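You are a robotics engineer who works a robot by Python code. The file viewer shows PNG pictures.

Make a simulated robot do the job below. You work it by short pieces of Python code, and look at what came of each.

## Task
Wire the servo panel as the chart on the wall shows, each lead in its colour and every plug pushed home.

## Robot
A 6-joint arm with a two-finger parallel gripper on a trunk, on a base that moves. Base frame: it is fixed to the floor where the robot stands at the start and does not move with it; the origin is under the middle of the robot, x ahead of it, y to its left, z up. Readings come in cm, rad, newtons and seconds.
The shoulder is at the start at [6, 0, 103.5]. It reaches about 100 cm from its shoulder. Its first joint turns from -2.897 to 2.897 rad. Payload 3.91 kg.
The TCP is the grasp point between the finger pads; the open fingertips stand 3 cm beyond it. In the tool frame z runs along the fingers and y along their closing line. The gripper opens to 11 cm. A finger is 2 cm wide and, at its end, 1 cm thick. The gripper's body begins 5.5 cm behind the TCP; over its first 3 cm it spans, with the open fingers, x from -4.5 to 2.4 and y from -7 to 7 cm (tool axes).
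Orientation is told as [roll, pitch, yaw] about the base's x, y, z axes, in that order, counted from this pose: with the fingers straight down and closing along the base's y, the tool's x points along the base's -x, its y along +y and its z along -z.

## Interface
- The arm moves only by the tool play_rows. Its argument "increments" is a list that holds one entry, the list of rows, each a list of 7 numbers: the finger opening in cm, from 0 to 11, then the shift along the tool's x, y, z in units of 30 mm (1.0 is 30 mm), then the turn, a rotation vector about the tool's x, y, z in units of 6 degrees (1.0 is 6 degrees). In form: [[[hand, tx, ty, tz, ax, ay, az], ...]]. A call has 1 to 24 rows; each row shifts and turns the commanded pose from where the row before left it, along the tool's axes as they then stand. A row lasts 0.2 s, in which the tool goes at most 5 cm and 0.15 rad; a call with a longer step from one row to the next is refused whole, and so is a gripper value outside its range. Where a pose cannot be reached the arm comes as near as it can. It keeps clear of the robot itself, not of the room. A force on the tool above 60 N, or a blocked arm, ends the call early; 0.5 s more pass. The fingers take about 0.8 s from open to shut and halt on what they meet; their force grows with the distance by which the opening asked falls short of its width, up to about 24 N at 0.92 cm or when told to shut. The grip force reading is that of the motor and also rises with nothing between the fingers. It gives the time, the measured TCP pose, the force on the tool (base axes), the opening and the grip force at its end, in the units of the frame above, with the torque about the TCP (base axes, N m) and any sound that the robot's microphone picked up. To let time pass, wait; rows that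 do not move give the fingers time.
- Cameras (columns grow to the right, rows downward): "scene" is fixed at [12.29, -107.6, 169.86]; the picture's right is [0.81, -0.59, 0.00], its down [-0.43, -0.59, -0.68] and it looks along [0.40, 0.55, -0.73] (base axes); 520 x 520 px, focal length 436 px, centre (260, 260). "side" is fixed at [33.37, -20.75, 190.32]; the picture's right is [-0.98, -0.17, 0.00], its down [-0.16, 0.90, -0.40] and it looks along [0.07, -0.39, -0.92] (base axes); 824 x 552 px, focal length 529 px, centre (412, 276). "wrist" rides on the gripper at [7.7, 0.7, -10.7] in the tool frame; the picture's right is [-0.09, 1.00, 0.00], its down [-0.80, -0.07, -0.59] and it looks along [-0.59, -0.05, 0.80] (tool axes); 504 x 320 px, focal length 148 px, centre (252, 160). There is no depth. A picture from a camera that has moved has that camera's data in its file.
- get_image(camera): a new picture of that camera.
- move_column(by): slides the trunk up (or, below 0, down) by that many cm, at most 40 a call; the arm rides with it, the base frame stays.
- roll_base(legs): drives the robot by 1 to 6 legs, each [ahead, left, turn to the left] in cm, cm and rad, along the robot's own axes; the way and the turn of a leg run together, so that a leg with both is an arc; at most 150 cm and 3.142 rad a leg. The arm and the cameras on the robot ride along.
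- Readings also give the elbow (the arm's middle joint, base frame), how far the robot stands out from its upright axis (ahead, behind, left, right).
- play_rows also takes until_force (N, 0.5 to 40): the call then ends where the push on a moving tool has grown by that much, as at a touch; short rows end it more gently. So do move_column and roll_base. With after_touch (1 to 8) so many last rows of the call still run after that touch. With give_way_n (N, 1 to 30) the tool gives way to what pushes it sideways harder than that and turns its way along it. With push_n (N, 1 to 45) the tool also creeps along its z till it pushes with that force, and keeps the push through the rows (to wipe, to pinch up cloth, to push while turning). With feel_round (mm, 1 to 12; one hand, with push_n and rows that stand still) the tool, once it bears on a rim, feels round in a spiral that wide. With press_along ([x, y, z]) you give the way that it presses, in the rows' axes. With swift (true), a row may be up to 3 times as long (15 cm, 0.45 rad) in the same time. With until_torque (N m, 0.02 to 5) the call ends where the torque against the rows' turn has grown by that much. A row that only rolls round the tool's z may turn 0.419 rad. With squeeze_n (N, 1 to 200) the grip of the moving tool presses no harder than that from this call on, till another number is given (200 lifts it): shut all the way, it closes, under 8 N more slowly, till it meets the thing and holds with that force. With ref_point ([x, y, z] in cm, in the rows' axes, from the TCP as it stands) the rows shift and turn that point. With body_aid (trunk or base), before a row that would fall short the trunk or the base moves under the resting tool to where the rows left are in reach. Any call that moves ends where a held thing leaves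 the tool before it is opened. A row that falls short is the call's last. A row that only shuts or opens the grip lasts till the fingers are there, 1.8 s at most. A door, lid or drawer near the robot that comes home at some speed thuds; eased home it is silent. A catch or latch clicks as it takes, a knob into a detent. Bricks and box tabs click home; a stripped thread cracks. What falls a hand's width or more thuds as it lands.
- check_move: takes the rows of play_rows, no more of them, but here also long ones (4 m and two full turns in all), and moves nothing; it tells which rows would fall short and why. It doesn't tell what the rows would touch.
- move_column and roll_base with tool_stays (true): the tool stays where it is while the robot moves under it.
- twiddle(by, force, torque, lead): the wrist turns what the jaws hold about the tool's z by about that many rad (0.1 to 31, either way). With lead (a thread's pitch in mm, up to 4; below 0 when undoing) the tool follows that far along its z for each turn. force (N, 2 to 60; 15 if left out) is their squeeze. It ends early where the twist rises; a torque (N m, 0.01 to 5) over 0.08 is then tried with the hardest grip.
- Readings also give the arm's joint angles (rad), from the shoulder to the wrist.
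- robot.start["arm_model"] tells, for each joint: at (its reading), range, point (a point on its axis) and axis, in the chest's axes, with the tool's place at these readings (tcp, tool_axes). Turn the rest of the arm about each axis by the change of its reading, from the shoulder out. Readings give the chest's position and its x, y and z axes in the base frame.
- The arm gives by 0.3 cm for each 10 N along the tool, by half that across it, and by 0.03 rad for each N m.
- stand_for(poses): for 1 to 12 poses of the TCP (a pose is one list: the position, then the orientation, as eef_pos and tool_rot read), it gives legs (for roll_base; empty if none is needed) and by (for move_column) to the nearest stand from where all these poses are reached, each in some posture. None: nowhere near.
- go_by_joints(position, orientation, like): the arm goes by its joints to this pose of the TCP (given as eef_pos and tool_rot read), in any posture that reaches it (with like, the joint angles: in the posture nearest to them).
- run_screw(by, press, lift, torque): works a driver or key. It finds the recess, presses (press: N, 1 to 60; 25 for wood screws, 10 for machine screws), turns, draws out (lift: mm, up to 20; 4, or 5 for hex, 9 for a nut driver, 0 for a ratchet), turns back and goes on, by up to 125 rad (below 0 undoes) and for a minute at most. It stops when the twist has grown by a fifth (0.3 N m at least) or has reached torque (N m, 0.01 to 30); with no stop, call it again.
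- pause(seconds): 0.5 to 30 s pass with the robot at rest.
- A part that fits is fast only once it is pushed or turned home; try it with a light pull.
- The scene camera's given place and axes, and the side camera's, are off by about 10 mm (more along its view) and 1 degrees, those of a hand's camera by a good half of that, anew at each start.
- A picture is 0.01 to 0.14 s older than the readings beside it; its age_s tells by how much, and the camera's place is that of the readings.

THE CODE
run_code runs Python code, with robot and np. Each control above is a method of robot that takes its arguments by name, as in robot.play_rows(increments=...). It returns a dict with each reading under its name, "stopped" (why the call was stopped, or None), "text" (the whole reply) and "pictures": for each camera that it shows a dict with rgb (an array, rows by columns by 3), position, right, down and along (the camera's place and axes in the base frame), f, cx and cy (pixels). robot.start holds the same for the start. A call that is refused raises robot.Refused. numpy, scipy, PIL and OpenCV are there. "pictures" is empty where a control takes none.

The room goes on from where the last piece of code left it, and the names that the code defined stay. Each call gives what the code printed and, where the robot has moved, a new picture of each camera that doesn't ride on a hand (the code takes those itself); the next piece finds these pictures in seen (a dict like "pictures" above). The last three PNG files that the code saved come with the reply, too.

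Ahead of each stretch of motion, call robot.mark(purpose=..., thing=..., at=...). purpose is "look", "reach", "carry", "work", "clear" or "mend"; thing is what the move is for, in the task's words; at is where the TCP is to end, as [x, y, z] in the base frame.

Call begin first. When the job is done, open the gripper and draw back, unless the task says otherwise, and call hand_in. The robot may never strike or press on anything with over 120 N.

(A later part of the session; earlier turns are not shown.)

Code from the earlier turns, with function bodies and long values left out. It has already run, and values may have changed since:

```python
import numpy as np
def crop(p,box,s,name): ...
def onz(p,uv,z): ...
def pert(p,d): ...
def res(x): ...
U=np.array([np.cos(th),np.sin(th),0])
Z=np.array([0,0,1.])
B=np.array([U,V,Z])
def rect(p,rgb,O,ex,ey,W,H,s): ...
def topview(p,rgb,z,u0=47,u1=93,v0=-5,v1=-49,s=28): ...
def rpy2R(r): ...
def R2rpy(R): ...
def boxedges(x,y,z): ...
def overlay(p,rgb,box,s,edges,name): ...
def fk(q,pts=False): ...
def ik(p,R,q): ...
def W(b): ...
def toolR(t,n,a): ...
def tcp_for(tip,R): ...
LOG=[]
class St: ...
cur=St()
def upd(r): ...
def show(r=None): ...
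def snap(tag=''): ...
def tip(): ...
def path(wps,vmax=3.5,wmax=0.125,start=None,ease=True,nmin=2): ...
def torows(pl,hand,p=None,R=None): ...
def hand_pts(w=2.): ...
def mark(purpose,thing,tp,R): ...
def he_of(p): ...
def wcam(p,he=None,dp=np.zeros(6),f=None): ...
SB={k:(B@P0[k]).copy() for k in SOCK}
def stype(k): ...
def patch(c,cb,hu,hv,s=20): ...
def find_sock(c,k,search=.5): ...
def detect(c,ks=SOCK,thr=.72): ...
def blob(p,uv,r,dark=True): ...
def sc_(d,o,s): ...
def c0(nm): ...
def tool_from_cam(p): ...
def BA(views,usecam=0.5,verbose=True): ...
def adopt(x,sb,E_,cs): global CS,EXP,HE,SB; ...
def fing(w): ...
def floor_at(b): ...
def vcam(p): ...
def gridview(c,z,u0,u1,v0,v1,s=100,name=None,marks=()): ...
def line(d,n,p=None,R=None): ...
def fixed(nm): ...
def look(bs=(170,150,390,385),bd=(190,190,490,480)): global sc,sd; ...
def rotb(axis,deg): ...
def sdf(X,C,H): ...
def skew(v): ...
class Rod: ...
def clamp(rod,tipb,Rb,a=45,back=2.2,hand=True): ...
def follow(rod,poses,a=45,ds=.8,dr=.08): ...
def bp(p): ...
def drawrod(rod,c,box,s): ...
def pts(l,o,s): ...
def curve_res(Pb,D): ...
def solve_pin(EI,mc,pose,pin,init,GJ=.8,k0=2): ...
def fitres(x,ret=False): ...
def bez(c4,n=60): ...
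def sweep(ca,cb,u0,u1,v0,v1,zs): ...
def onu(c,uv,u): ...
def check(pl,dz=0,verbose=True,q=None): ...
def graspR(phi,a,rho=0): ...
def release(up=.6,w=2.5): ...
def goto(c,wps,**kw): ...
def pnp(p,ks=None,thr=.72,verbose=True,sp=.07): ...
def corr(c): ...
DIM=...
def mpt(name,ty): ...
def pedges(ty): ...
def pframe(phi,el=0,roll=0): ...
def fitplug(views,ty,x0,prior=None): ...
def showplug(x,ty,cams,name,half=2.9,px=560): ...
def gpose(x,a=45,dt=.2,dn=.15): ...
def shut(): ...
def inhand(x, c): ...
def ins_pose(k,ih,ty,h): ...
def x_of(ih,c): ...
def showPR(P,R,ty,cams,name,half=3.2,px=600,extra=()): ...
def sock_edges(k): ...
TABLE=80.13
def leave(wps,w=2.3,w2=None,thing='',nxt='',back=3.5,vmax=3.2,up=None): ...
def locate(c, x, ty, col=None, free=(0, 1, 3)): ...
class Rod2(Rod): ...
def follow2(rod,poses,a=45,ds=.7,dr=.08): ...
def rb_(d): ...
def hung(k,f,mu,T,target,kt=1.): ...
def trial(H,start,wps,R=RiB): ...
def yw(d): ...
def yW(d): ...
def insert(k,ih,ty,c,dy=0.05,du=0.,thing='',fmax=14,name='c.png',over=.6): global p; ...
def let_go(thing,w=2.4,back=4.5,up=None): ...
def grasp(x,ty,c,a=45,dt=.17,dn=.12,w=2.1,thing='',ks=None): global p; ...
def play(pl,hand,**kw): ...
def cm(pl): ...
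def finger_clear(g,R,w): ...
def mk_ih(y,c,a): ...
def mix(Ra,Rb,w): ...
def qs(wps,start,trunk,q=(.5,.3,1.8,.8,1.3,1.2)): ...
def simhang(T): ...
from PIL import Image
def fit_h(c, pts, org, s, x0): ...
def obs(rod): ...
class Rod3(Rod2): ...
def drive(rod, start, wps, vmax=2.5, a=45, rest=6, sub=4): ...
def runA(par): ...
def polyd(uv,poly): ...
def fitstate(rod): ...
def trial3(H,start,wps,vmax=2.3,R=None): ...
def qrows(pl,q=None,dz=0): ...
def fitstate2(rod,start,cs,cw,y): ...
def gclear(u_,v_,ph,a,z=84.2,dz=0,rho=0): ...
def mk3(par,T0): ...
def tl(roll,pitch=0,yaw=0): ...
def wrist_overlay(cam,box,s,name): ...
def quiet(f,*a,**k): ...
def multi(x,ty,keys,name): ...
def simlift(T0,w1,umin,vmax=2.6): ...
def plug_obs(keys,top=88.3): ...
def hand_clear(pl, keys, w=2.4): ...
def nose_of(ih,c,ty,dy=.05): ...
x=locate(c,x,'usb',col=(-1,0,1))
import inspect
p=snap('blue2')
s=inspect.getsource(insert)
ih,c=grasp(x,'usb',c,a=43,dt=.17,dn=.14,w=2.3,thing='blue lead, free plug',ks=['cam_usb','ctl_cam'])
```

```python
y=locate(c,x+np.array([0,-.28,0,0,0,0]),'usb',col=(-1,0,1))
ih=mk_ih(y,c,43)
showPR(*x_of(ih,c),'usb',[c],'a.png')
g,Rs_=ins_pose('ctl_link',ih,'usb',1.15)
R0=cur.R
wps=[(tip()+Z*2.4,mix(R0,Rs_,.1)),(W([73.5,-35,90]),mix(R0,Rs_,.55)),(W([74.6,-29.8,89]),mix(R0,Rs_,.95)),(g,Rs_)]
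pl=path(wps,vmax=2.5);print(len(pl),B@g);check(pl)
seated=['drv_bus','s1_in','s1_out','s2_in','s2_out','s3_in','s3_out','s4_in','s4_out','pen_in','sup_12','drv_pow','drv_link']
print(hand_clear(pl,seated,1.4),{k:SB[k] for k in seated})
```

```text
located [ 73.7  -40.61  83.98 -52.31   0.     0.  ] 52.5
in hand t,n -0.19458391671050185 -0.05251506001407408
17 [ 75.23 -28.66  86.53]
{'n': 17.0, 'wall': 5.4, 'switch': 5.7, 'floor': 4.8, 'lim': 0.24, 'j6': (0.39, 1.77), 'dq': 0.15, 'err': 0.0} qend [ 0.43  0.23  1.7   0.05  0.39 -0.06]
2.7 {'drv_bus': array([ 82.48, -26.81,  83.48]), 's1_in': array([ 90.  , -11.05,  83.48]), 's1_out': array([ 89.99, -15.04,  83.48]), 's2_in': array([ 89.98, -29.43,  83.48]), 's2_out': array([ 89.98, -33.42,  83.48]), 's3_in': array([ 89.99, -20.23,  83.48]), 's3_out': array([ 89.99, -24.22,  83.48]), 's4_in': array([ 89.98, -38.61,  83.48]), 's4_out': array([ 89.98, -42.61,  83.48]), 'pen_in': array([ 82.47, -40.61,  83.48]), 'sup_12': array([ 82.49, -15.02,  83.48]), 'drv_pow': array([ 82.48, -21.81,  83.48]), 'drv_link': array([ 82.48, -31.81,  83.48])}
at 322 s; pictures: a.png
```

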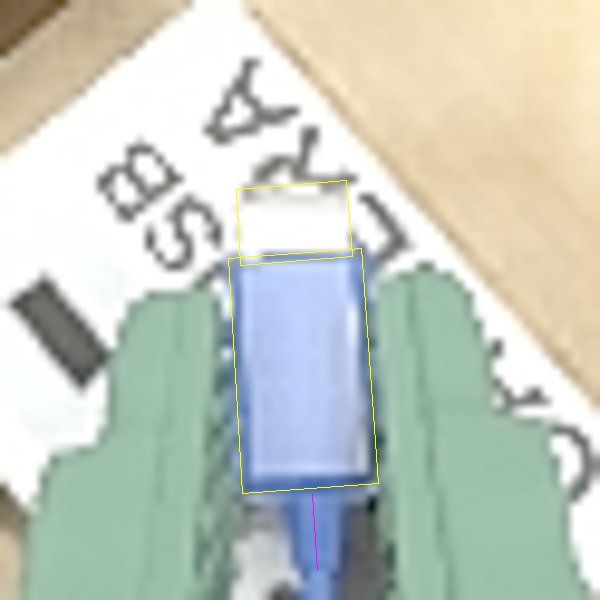

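```python
mark('carry','blue lead plug to CONTROLLER LINK',g,Rs_)
play(pl,0);show()
p=snap('above ctl_link');c=pnp(p,['ctl_lamp','ctl_stop','ctl_cam','cam_stop','cam_usb','lamp_in'],thr=.6)
showPR(*x_of(ih,c),'usb',[c],'c.png',extra=sock_edges('ctl_link'))
Image.fromarray(p['rgb']).resize((1008,640),Image.BICUBIC).save('b.png')
print(nose_of(ih,c,'usb'),SB['ctl_link'])
```

```text
t 325.7 tip [ 73.14 -29.65  85.88] F [-0.89  0.05 -0.8 ] T [ 0.01  0.   -0.01] w 1.4 24.0 q [ 0.43  0.22  1.71  0.04  0.39 -0.05] ch 77.2 stop None
[ 73.46 -29.45  84.33] [ 75.28 -28.62  83.48]
at 326 s; pictures: scene, side, c.png, b.png
```

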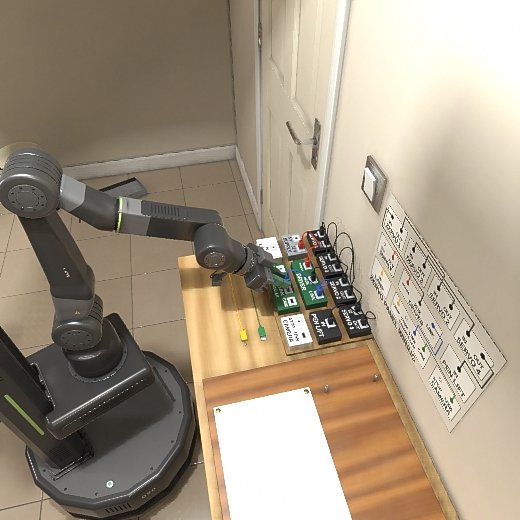

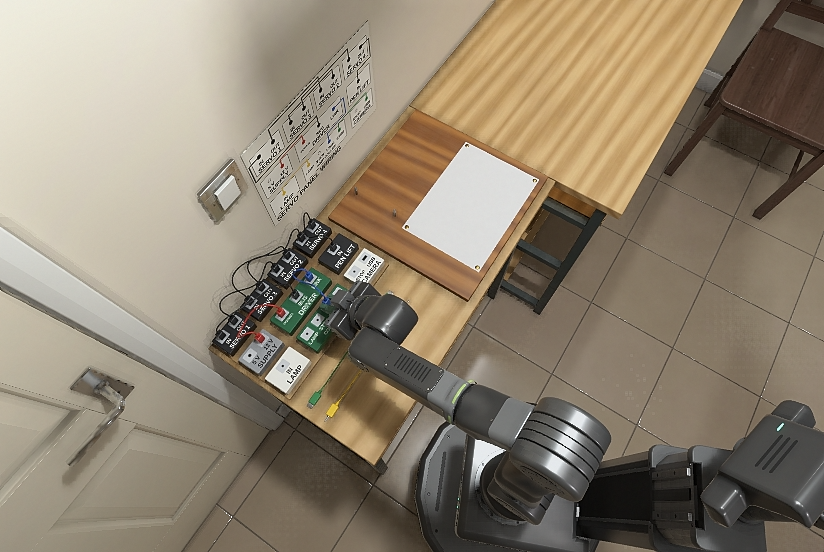

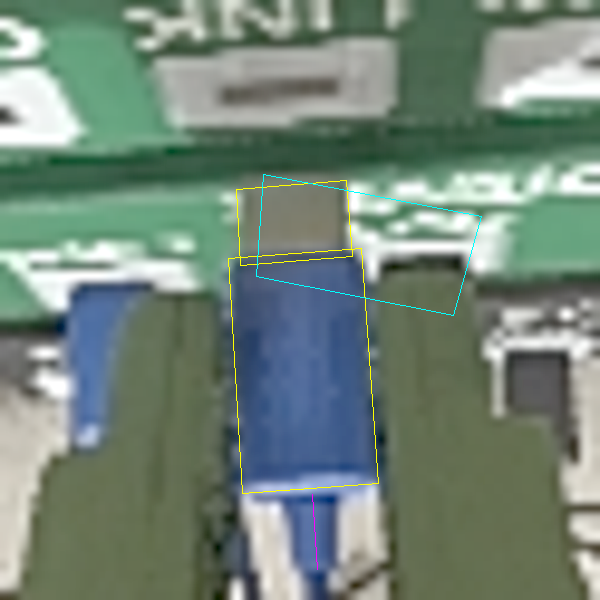

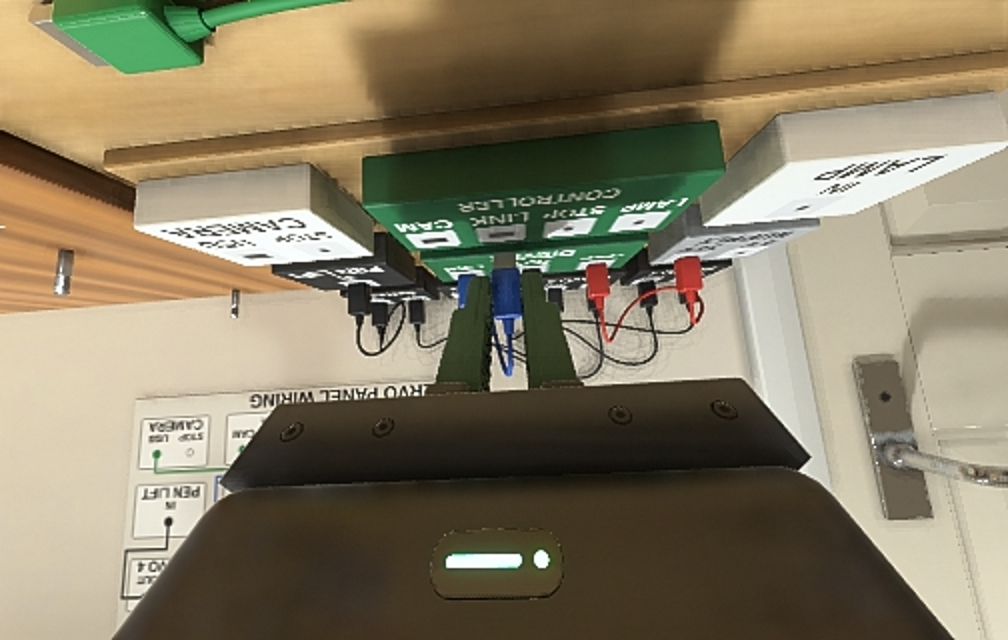

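```python
print(cur.r['text'])
print(cur.p,cur.R,tip(),B@tip())
print(pl[-1])
print({k:v for k,v in p.items() if k!='rgb'})
```

```text
clock: 325.7
eef_pos: [55.62, -54.89, 88.66]
tool_rot: [0.005, -0.819, -0.409]
ft_force: [-0.8, 0.4, -0.8]
ft_torque: [0.01, 0.0, -0.01]
gripper_width: 1.4
gripper_force: 24.0
joint angles: [0.429, 0.223, 0.0, 1.709, 0.045, 0.391, -0.054]
elbow: [15.88, -29.65, 120.27]
joints allow a turn about the tool's z of: [2.967, -2.967]
trunk travel left (down, up): [-18.6, 35.4]
robot x, y, heading: [4.98, -27.81, 0.005]
stands out: [53.5, 28.0, 28.0, 31.2]
chest position: [5.33, -28.12, 77.24]
chest axes: [[1.0, 0.0032, -0.0004], [-0.0032, 1.0, 0.0005], [0.0004, -0.0005, 1.0]]
[ 55.62 -54.89  88.66] [[-1.    0.02 -0.01]
 [ 0.02  0.93 -0.38]
 [ 0.   -0.38 -0.93]] [ 55.59 -56.02  85.88] [ 73.14 -29.65  85.88]
(array([ 55.89, -55.06,  88.58]), array([[-0.63,  0.39,  0.67],
       [ 0.27,  0.92, -0.29],
       [-0.73,  0.  , -0.68]]))
{'position': array([ 43.8 , -48.91,  90.43]), 'right': array([0.45, 0.89, 0.07]), 'down': array([ 0.08, -0.11,  0.99]), 'along': array([ 0.89, -0.44, -0.12]), 'f': 147.7, 'cx': 252.0, 'cy': 160.0, 'age_s': 0.05, 'tcp': array([ 55.62, -54.89,  88.66]), 'R': array([[-1.  ,  0.02, -0.01],
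       [ 0.02,  0.93, -0.38],
       [ 0.  , -0.38, -0.93]]), 'tag': 'above ctl_link', 'w': 1.4}
at 326 s; pictures: none, as the robot has not moved
```

```python
import types
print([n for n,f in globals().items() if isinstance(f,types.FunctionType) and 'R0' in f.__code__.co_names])
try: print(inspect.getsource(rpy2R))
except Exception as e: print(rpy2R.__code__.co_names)
R0=np.diag([-1.,1.,-1.])
upd(cur.r);show();print(cur.R,Rs_)
LOG.pop()
p=snap('above ctl_link');c=pnp(p,['ctl_lamp','ctl_stop','ctl_cam','cam_stop','cam_usb','lamp_in'],thr=.6)
showPR(*x_of(ih,c),'usb',[c],'c.png',extra=sock_edges('ctl_link'))
print(nose_of(ih,c,'usb'),SB['ctl_link'])
# which globals do the helpers rely on?
names=set()
def allnames(co):
    s=set(co.co_names)
    for k in co.co_consts:
        if isinstance(k,types.CodeType): s|=allnames(k)
    return s
for n,f in list(globals().items()):
    if isinstance(f,types.FunctionType) and f.__globals__ is globals(): names|=allnames(f.__code__)
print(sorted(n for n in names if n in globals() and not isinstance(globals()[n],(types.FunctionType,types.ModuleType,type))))
```

```text
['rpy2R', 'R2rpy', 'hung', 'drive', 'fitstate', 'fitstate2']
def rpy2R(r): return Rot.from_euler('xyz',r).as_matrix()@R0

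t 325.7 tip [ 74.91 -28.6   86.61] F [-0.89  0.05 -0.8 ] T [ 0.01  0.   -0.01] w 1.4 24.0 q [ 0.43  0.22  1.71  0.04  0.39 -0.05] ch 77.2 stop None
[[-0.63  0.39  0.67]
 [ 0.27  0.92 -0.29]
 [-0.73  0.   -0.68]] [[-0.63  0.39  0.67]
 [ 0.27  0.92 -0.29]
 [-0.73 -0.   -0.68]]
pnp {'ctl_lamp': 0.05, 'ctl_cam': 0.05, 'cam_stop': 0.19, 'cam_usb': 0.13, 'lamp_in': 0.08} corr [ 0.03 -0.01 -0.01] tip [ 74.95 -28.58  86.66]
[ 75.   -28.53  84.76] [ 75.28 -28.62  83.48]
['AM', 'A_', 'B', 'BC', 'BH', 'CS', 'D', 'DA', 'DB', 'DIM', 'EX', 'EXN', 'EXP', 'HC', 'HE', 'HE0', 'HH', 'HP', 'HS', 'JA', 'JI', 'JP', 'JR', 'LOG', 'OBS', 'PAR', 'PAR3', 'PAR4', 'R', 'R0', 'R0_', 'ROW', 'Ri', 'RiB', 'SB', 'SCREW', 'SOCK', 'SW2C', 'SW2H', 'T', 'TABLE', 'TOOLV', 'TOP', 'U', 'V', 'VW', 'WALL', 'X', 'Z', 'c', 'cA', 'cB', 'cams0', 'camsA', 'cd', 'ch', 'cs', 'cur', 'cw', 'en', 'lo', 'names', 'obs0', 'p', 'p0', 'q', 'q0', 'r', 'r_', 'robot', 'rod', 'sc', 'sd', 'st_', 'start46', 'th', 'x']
at 326 s; pictures: c.png
```

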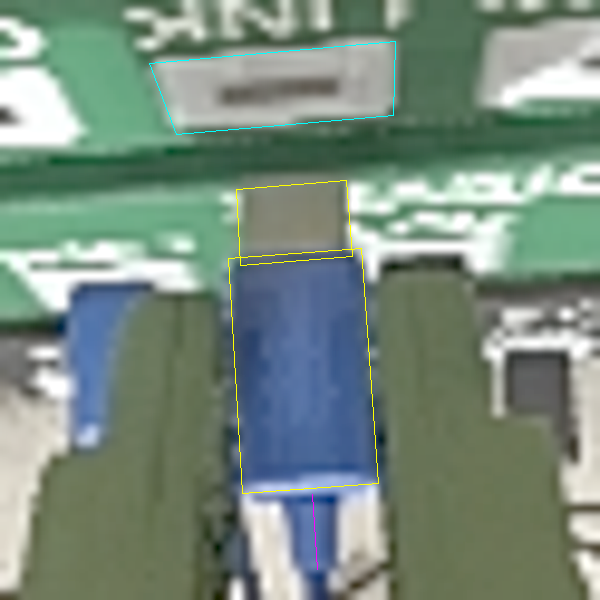

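```python
r=insert('ctl_link',ih,'usb',c,thing='blue lead plug into CONTROLLER LINK',over=.55,fmax=15)
```

```text
offset [ 0.29 -0.09 -1.28]
t 328.6 tip [ 75.3  -28.69  84.45] F [-0.75  0.22 11.6 ] T [ 0.   -0.24 -0.02] w 1.4 24.1 q [ 0.43  0.26  1.75  0.06  0.3  -0.08] ch 77.3 stop None
depth 0.88 of 0.85 heard snap
at 329 s; pictures: scene, side, c.png
```

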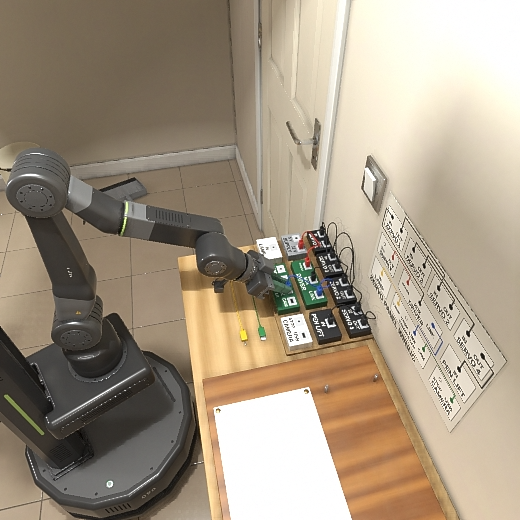

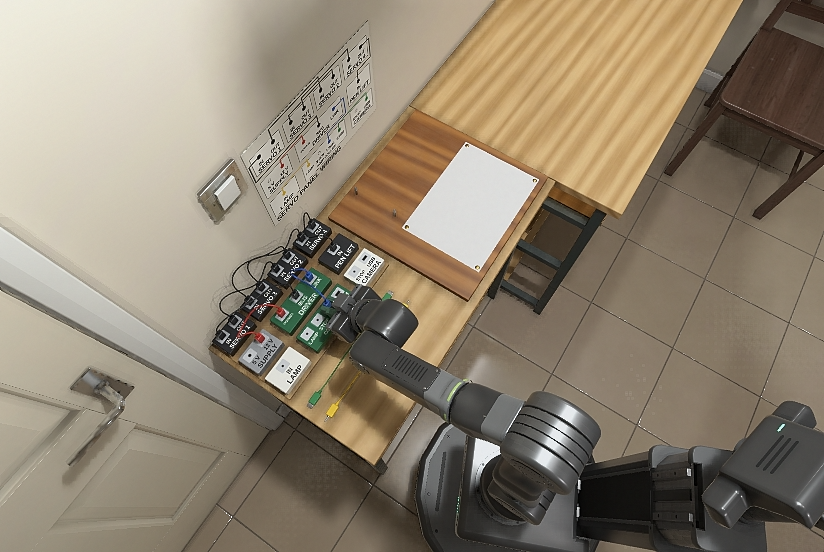

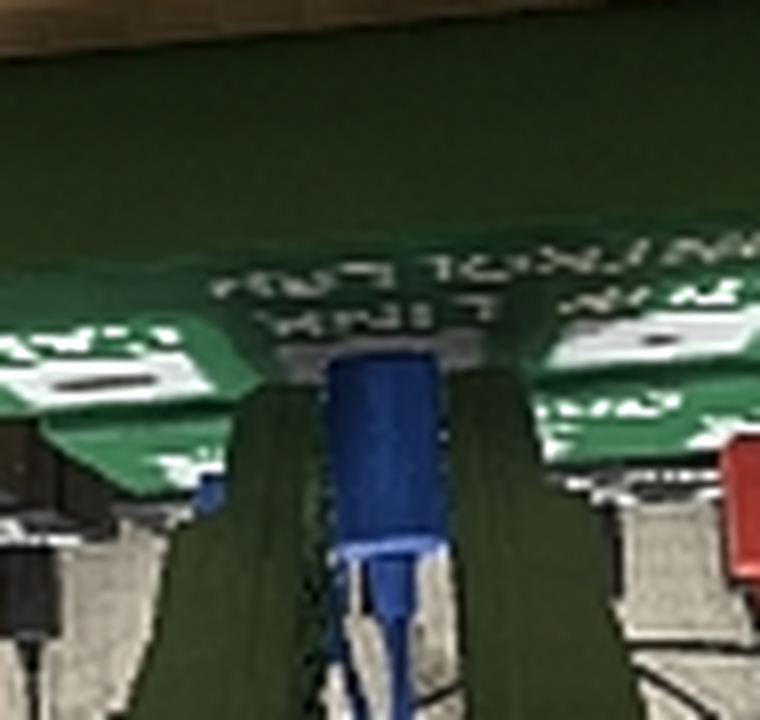

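```python
seated.append('ctl_link')
print([l['tag'] for l in LOG[-6:]])
pb=[l for l in LOG if l['tag']=='grip'][-1];cb=pnp(pb,['cam_usb'])
x=np.array([66.3,-37.8,TABLE+.5,-90,0,0]);
x=locate(cb,x,'usb',col=(-1,.7,0))
showplug(x,'usb',[cb,fixed('side')],'a.png')
g,Rr=gpose(x,45,.17,.12);hov=g+Z*1.7-pframe(*x[3:])[:,0]*.4
wps=[(W([70,-32,88.2]),mix(cur.R,Rr,.3)),(W([66.8,-35.2,86.5]),mix(cur.R,Rr,.8)),(hov+W([0,1.0,1.8]),Rr),(hov,Rr)]
t0=tip();t1=t0-3.5*cur.R[:,2]+Z*.8
pl=path([(t1,cur.R)]+wps,vmax=3.2);print(len(pl));check(pl);print(hand_clear(pl[3:],seated,2.3),[hand_clear([s_],seated,2.3) for s_ in pl]);print(hand_clear([(g-3*Rr[:,2],Rr)],seated,2.3))
check(pl+[(g-3*Rr[:,2],Rr)])
```

```text
['ins drv_link', 'hov blue a', 'blue2', 'grip', 'above ctl_link', 'ins ctl_link']
pnp {'cam_usb': 0.14} corr [ 0.01 -0.28  0.03] tip [ 73.61 -40.78  84.03]
located [ 66.5  -38.12  80.63 -88.93   0.     0.  ] 37.1
21
{'n': 21.0, 'wall': 18.6, 'switch': 19.7, 'floor': 3.3, 'lim': 0.68, 'j6': (0.33, 1.33), 'dq': 0.11, 'err': 0.0} qend [ 0.31  0.46  1.66 -0.83  1.27 -1.09]
1.63 [0.4, 2.18, 2.89, 3.39, 3.89, 4.46, 4.96, 5.47, 6.01, 6.47, 6.79, 7.06, 7.21, 7.35, 7.42, 6.94, 5.63, 4.15, 2.57, 1.76, 1.63]
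1.19
{'n': 22.0, 'wall': 18.6, 'switch': 19.7, 'floor': 1.6, 'lim': 0.68, 'j6': (0.33, 1.33), 'dq': 0.11, 'err': 0.0} qend [ 0.32  0.48  1.69 -0.84  1.23 -1.06]
at 329 s; pictures: a.png
```

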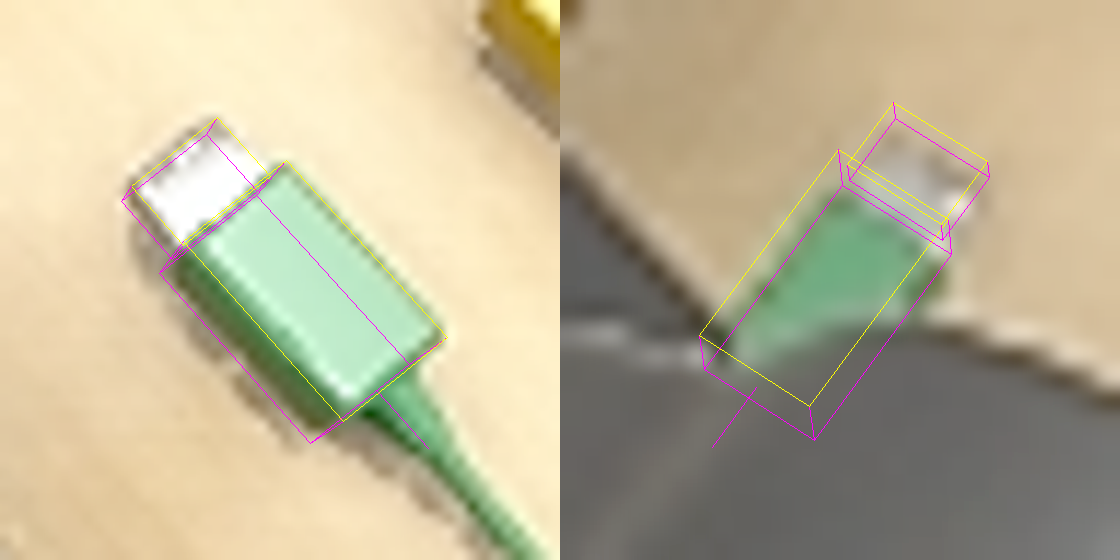

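```python
x=np.array([66.35,-37.9,TABLE+.5,-89.5,0,0])
g,Rr=gpose(x,45,.17,.12);hov=g+Z*1.7-pframe(*x[3:])[:,0]*.4
wps=[(W([70,-32,88.2]),mix(cur.R,Rr,.3)),(W([66.6,-35.2,86.5]),mix(cur.R,Rr,.8)),(hov+W([0,1.0,1.8]),Rr),(hov,Rr)]
leave(wps,w=2.2,w2=2.3,thing='blue lead plug',nxt='green lead, right plug',vmax=3.3)
p=snap('hov green b');c=pnp(p,['ctl_cam','cam_stop','cam_usb'])
x=locate(c,x,'usb',col=(-1,.7,0));showplug(x,'usb',[c],'a.png')
Image.fromarray(p['rgb']).resize((1008,640),Image.BICUBIC).save('b.png')
```

```text
{'n': 24.0, 'wall': 18.8, 'switch': 20.0, 'floor': 3.3, 'lim': 0.69, 'j6': (0.31, 1.32), 'dq': 0.11, 'err': 0.0} qend [ 0.3   0.46  1.67 -0.83  1.26 -1.09]
t 335.6 tip [ 66.28 -37.5   82.47] F [ 0.34 -0.29  0.6 ] T [0.01 0.04 0.01] w 2.33 0.1 q [ 0.3   0.45  1.67 -0.83  1.27 -1.08] ch 77.4 stop None
pnp {'cam_stop': 0.11, 'cam_usb': 0.03} corr [-0.    0.06 -0.01] tip [ 66.35 -37.43  82.42]
located [ 66.35 -37.81  80.63 -88.35   0.     0.  ] 49.5
at 336 s; pictures: scene, side, a.png, b.png
```

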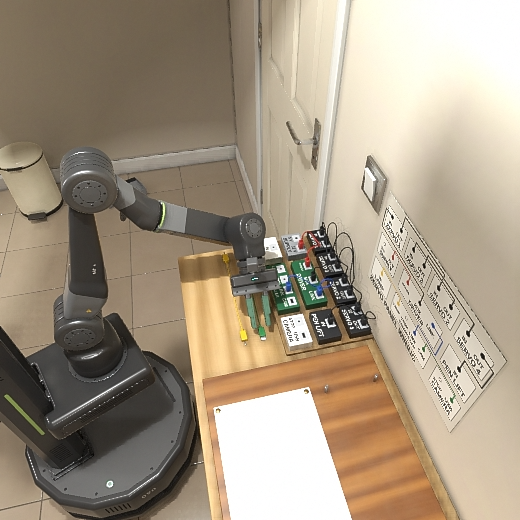

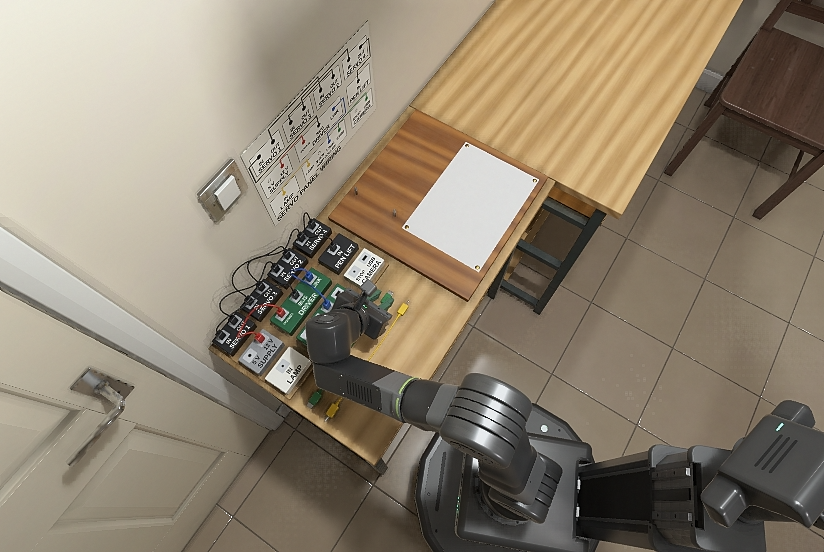

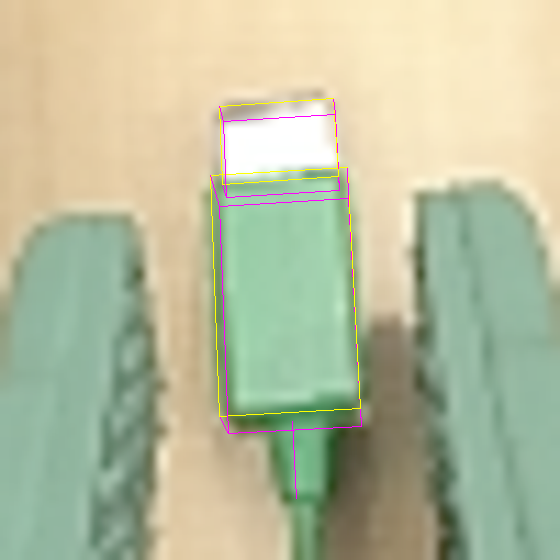

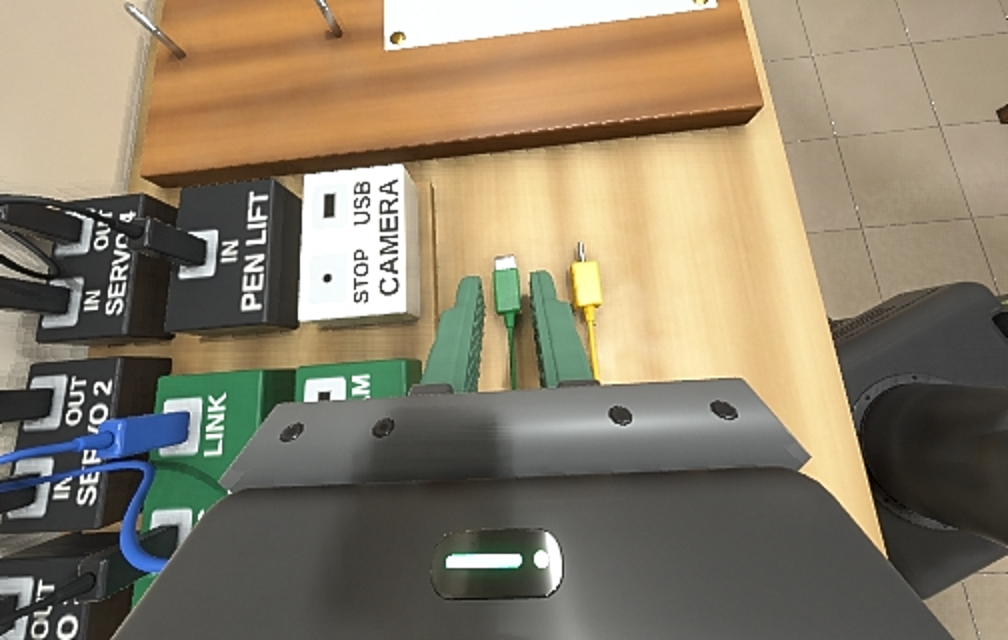

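```python
x[3]=-89.3
ih,c=grasp(x,'usb',c,a=44,dt=.17,dn=.13,w=2.3,thing='green lead, right plug',ks=['cam_stop','cam_usb'])
if ih is not None:
    showPR(*x_of(ih,c),'usb',[c],'a.png')
    g,Rs_=ins_pose('ctl_cam',ih,'usb',1.15)
    Rc_=cur.R.copy()
    wps=[(tip()+W([0,.5,3.0]),mix(Rc_,Rs_,.08)),(W([68,-35.3,87.3]),mix(Rc_,Rs_,.55)),(W([72.3,-32.7,87.6]),mix(Rc_,Rs_,.96)),(g,Rs_)]
    pl=path(wps,vmax=2.5);print(len(pl),B@g);check(pl);print([hand_clear([s_],seated,1.4) for s_ in pl])
```

```text
{'n': 3.0, 'wall': 19.1, 'switch': 21.7, 'floor': 1.8, 'lim': 0.76, 'j6': (1.22, 1.24), 'dq': 0.02, 'err': 0.01} qend [ 0.32  0.47  1.69 -0.83  1.22 -1.07]
t 337.9 tip [ 66.39 -38.04  80.83] F [ 0.58 -0.08 -1.1 ] T [ 0.   -0.01  0.01] w 1.4 23.5 q [ 0.32  0.47  1.69 -0.83  1.22 -1.07] ch 77.4 stop None
pnp {'cam_stop': 0.04, 'cam_usb': 0.08} corr [-0.04 -0.03  0.  ] tip [ 66.35 -38.04  80.83]
in hand t,n -0.23200136378695677 -0.19548129698490022
19 [ 75.08 -32.33  86.5 ]
{'n': 19.0, 'wall': 18.9, 'switch': 20.2, 'floor': 3.4, 'lim': 0.75, 'j6': (0.46, 1.25), 'dq': 0.09, 'err': 0.0} qend [ 0.53  0.25  1.65  0.21  0.46 -0.28]
[1.89, 3.3, 4.88, 6.52, 7.31, 8.19, 8.92, 8.79, 8.52, 8.11, 7.59, 6.96, 6.25, 5.5, 4.69, 3.85, 3.01, 1.6, 0.73]
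at 338 s; pictures: scene, side, a.png
```

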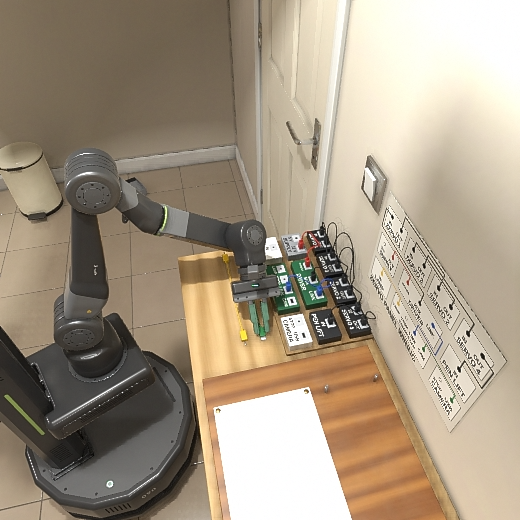

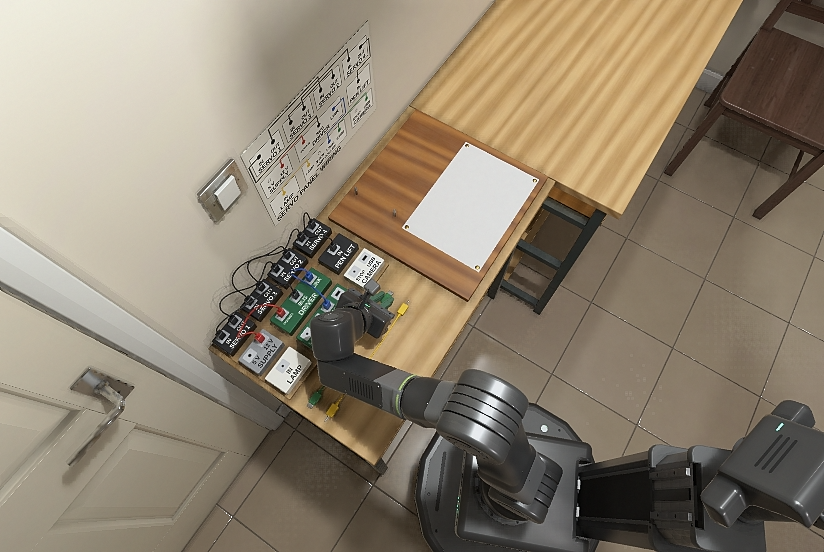

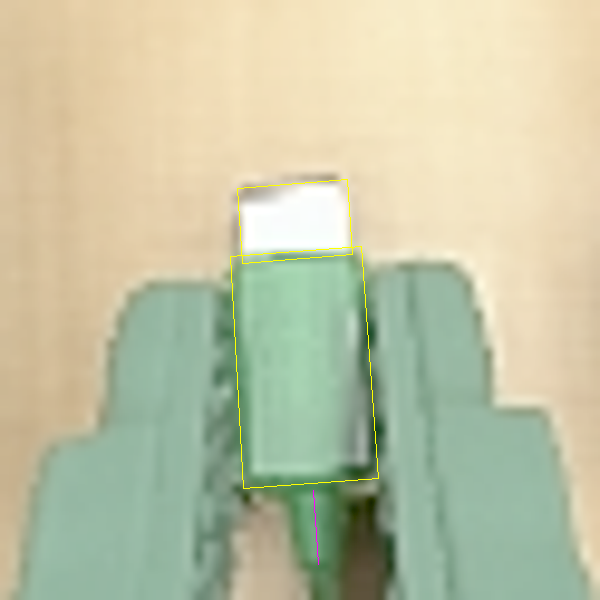

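```python
mark('carry','green lead plug to CONTROLLER CAM',g,Rs_)
play(pl,0);show()
p=snap('above ctl_cam');c=pnp(p,['ctl_lamp','ctl_stop','ctl_cam','cam_stop','cam_usb','lamp_in'],thr=.6)
showPR(*x_of(ih,c),'usb',[c],'c.png',extra=sock_edges('ctl_cam'))
Image.fromarray(p['rgb']).resize((1008,640),Image.BICUBIC).save('b.png')
print(nose_of(ih,c,'usb'),SB['ctl_cam'])
```

```text
t 342.1 tip [ 75.2  -32.39  86.53] F [ 0.56 -0.3  -0.4 ] T [-0.    0.01  0.02] w 1.4 24.0 q [ 0.54  0.25  1.64  0.22  0.47 -0.29] ch 77.4 stop None
pnp {'ctl_lamp': 0.02, 'ctl_stop': 0.17, 'ctl_cam': 0.14, 'cam_stop': 0.1, 'cam_usb': 0.13, 'lamp_in': 0.09} corr [-0.03 -0.01  0.01] tip [ 75.17 -32.39  86.61]
[ 75.36 -32.33  84.74] [ 75.28 -32.29  83.48]
at 342 s; pictures: scene, side, c.png, b.png
```

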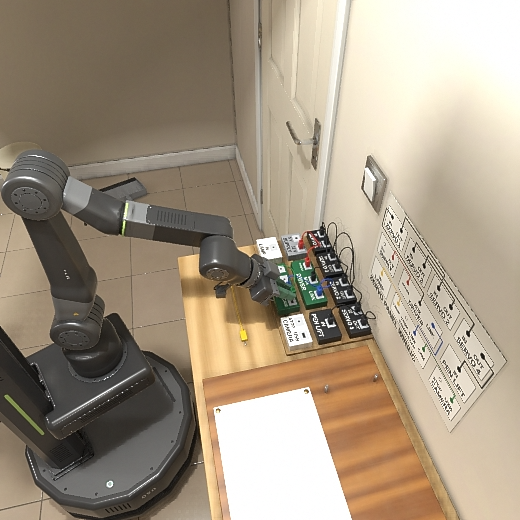

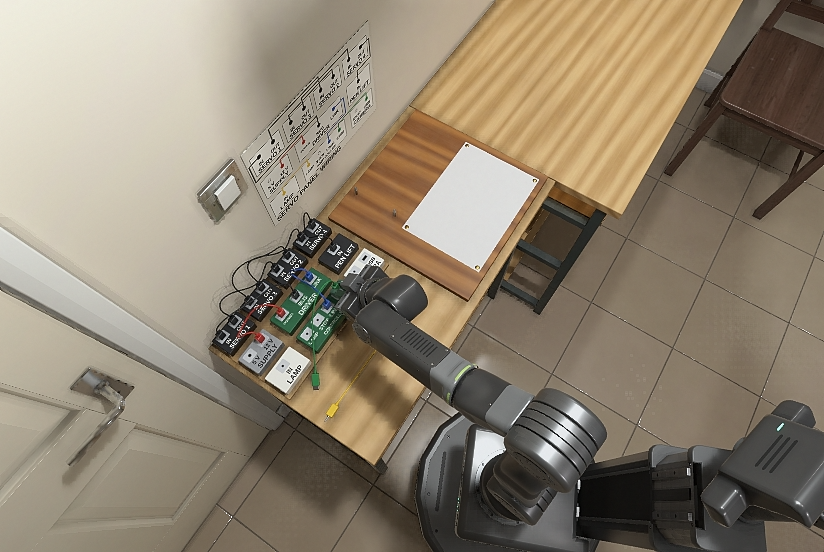

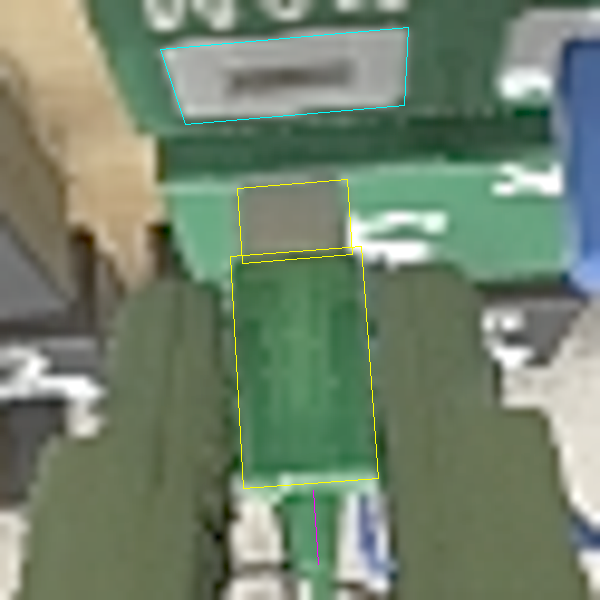

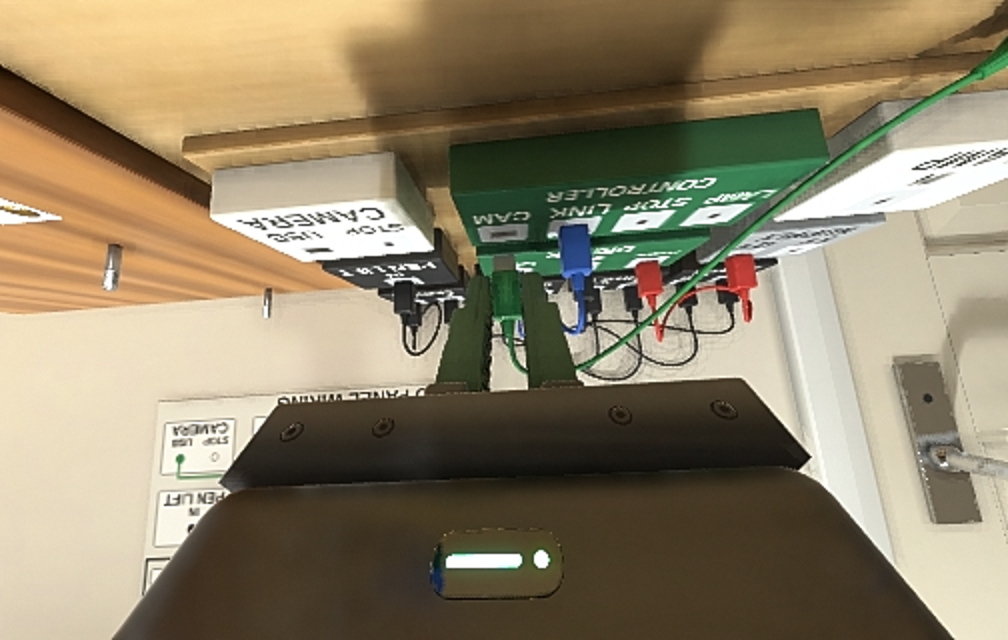

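```python
r=insert('ctl_cam',ih,'usb',c,thing='green lead plug into CONTROLLER CAM',over=.55,fmax=15)
sdc=fixed('side');crop(sdc,(270,290,370,430),7,'a.png')
```

```text
offset [-0.08  0.04 -1.27]
t 345.2 tip [ 75.13 -32.29  84.52] F [-0.09  0.72 11.9 ] T [ 0.04 -0.31  0.03] w 1.4 24.3 q [ 0.54  0.27  1.69  0.26  0.38 -0.32] ch 77.4 stop None
depth 0.74 of 0.85 heard snap
at 345 s; pictures: scene, side, c.png, a.png
```

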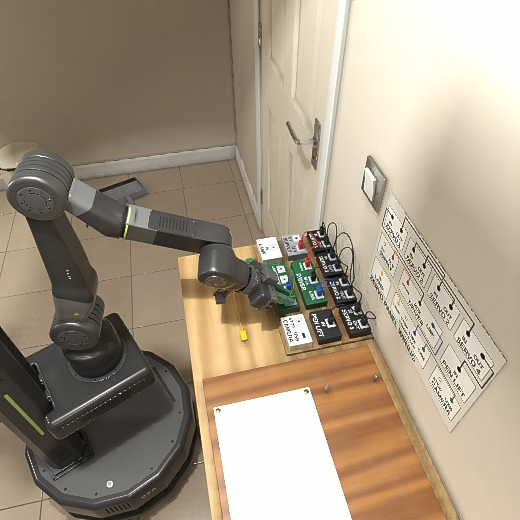

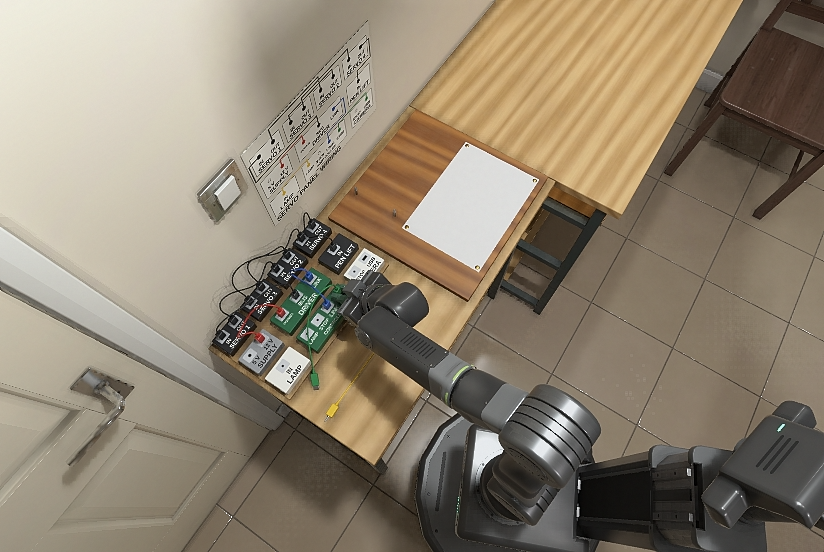

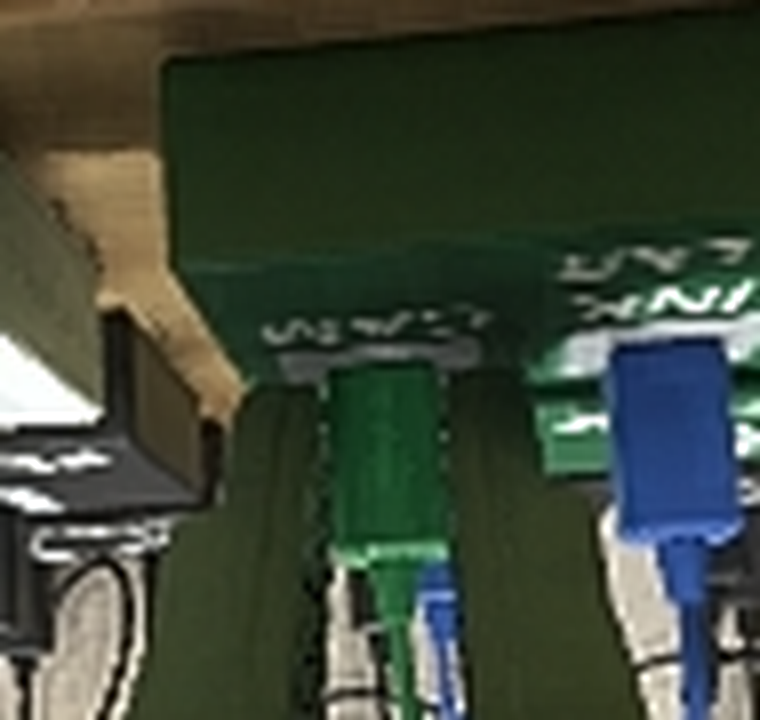

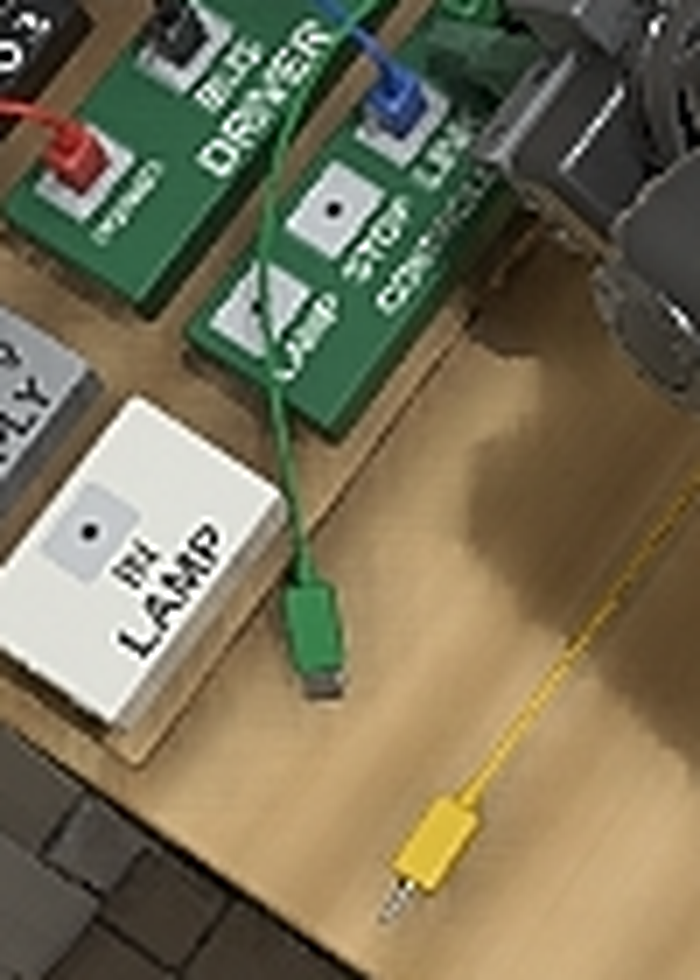

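```python
p=LOG[-1];c2=pnp(p,['ctl_lamp','ctl_stop','cam_stop','cam_usb','lamp_in'],thr=.55)
Pseat=W(SB['ctl_cam']+[0,0,1.25]);Rseat=np.array([-Z,np.cross(-U,-Z),-U]).T
showPR(Pseat,Rseat,'usb',[c2],'a.png',half=2.2,px=700,extra=sock_edges('ctl_cam'))
pb=[l for l in LOG if l['tag']=='ins ctl_link'][-1];cb=pnp(pb,['ctl_lamp','ctl_stop','ctl_cam','cam_stop','cam_usb','lamp_in'],thr=.55)
showPR(W(SB['ctl_link']+[0,0,1.25]),Rseat,'usb',[cb],'b.png',half=2.2,px=700,extra=sock_edges('ctl_link'))
Image.fromarray(np.hstack([np.array(Image.open(n)) for n in('a.png','b.png')])).save('a.png')
print(nose_of(ih,c2,'usb'),SB['ctl_cam'])
ims=[np.array(Image.fromarray(q_['rgb']).crop((230,120,280,170)).resize((700,700),Image.BICUBIC).point(lambda v:int(255*(v/255)**.5))) for q_ in(p,pb)]
Image.fromarray(np.hstack(ims)).save('b.png')
```

```text
pnp {'ctl_lamp': 0.02, 'ctl_stop': 0.22, 'cam_stop': 0.18, 'cam_usb': 0.08, 'lamp_in': 0.11} corr [-0.03 -0.03 -0.08] tip [ 75.02 -32.35  84.5 ]
pnp {'ctl_lamp': 0.16, 'ctl_stop': 0.26, 'ctl_cam': 0.1, 'cam_stop': 0.1, 'cam_usb': 0.04, 'lamp_in': 0.06} corr [-0.01  0.01  0.09] tip [ 75.3  -28.68  84.54]
[ 75.25 -32.3   82.64] [ 75.28 -32.29  83.48]
at 345 s; pictures: a.png, b.png
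```

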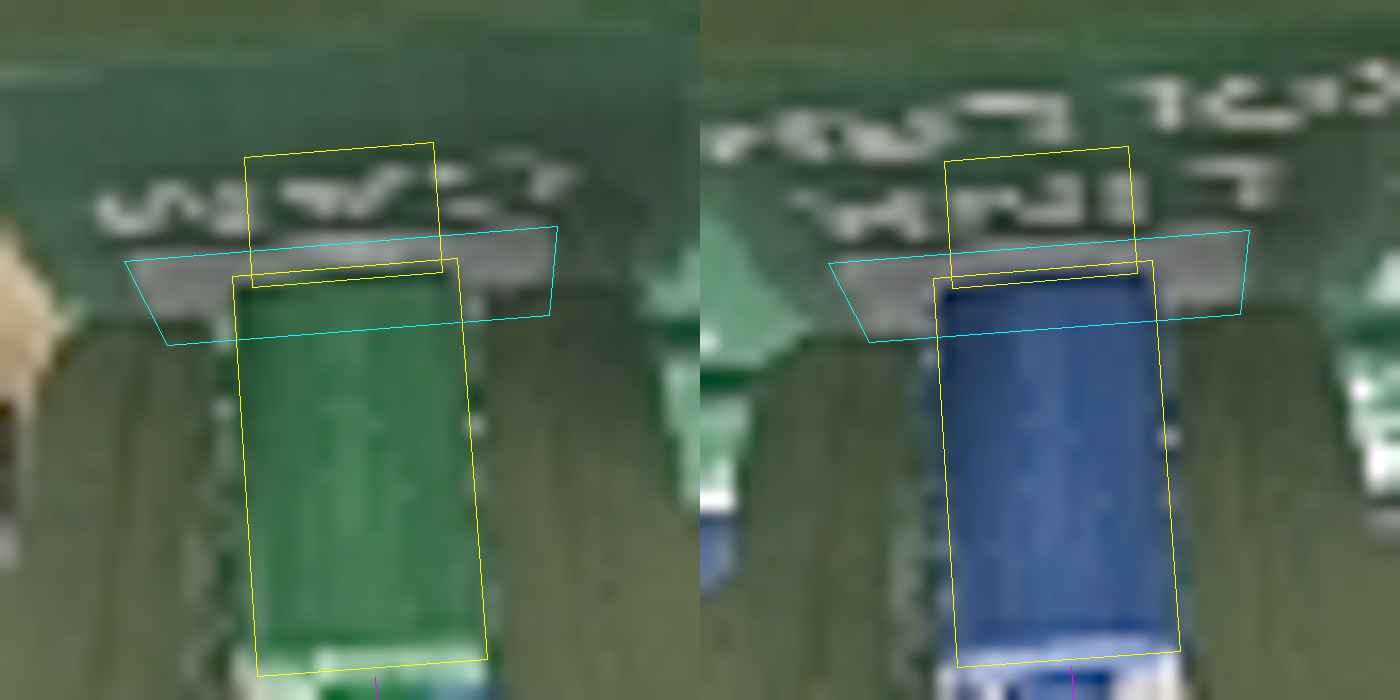

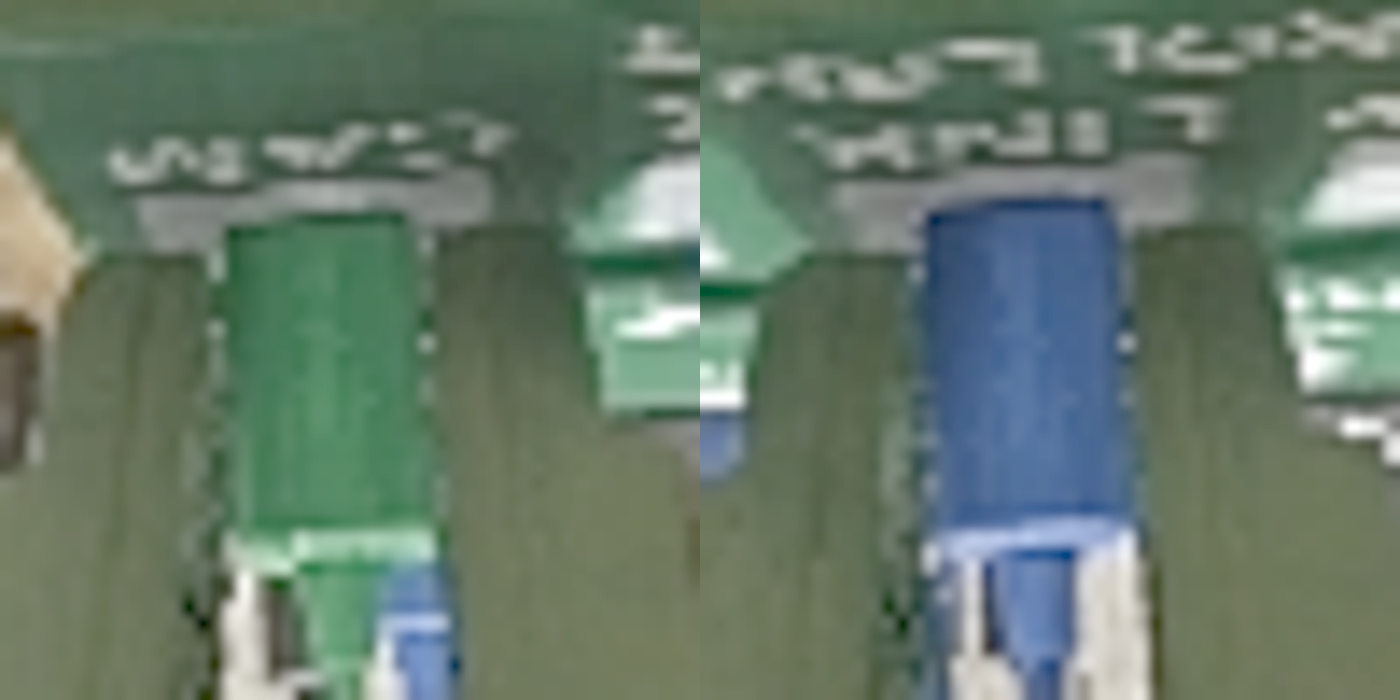

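```python
seated.append('ctl_cam')
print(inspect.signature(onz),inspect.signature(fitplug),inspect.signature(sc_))
for uv in [(314.3,373.5),(315.6,386),(316.2,389.5)]:
    print(B@onz(sdc,uv,TABLE+1))
scc=fixed('scene');crop(scc,(200,225,300,325),7,'b.png')
x=np.array([67.9,-15.3,TABLE+.5,135,0,0]);x[:2]=(B@onz(sdc,(315,380),TABLE+1))[:2]
d_=B@onz(sdc,(316.2,389.5),TABLE+.8)-B@onz(sdc,(314.3,373.5),TABLE+.8);x[3]=np.degrees(np.arctan2(d_[1],d_[0]));print(x)
x=locate(sdc,x,'usb',col=(-1,.7,0));showplug(x,'usb',[sdc],'a.png')
Image.fromarray(p['rgb']).resize((1008,640),Image.BICUBIC).save('c.png')
```

```text
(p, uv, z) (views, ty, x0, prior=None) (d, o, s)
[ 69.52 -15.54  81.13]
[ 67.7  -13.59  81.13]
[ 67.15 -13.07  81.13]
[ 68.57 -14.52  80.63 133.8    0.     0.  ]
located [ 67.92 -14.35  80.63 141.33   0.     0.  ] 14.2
at 345 s; pictures: b.png, a.png, c.png
```

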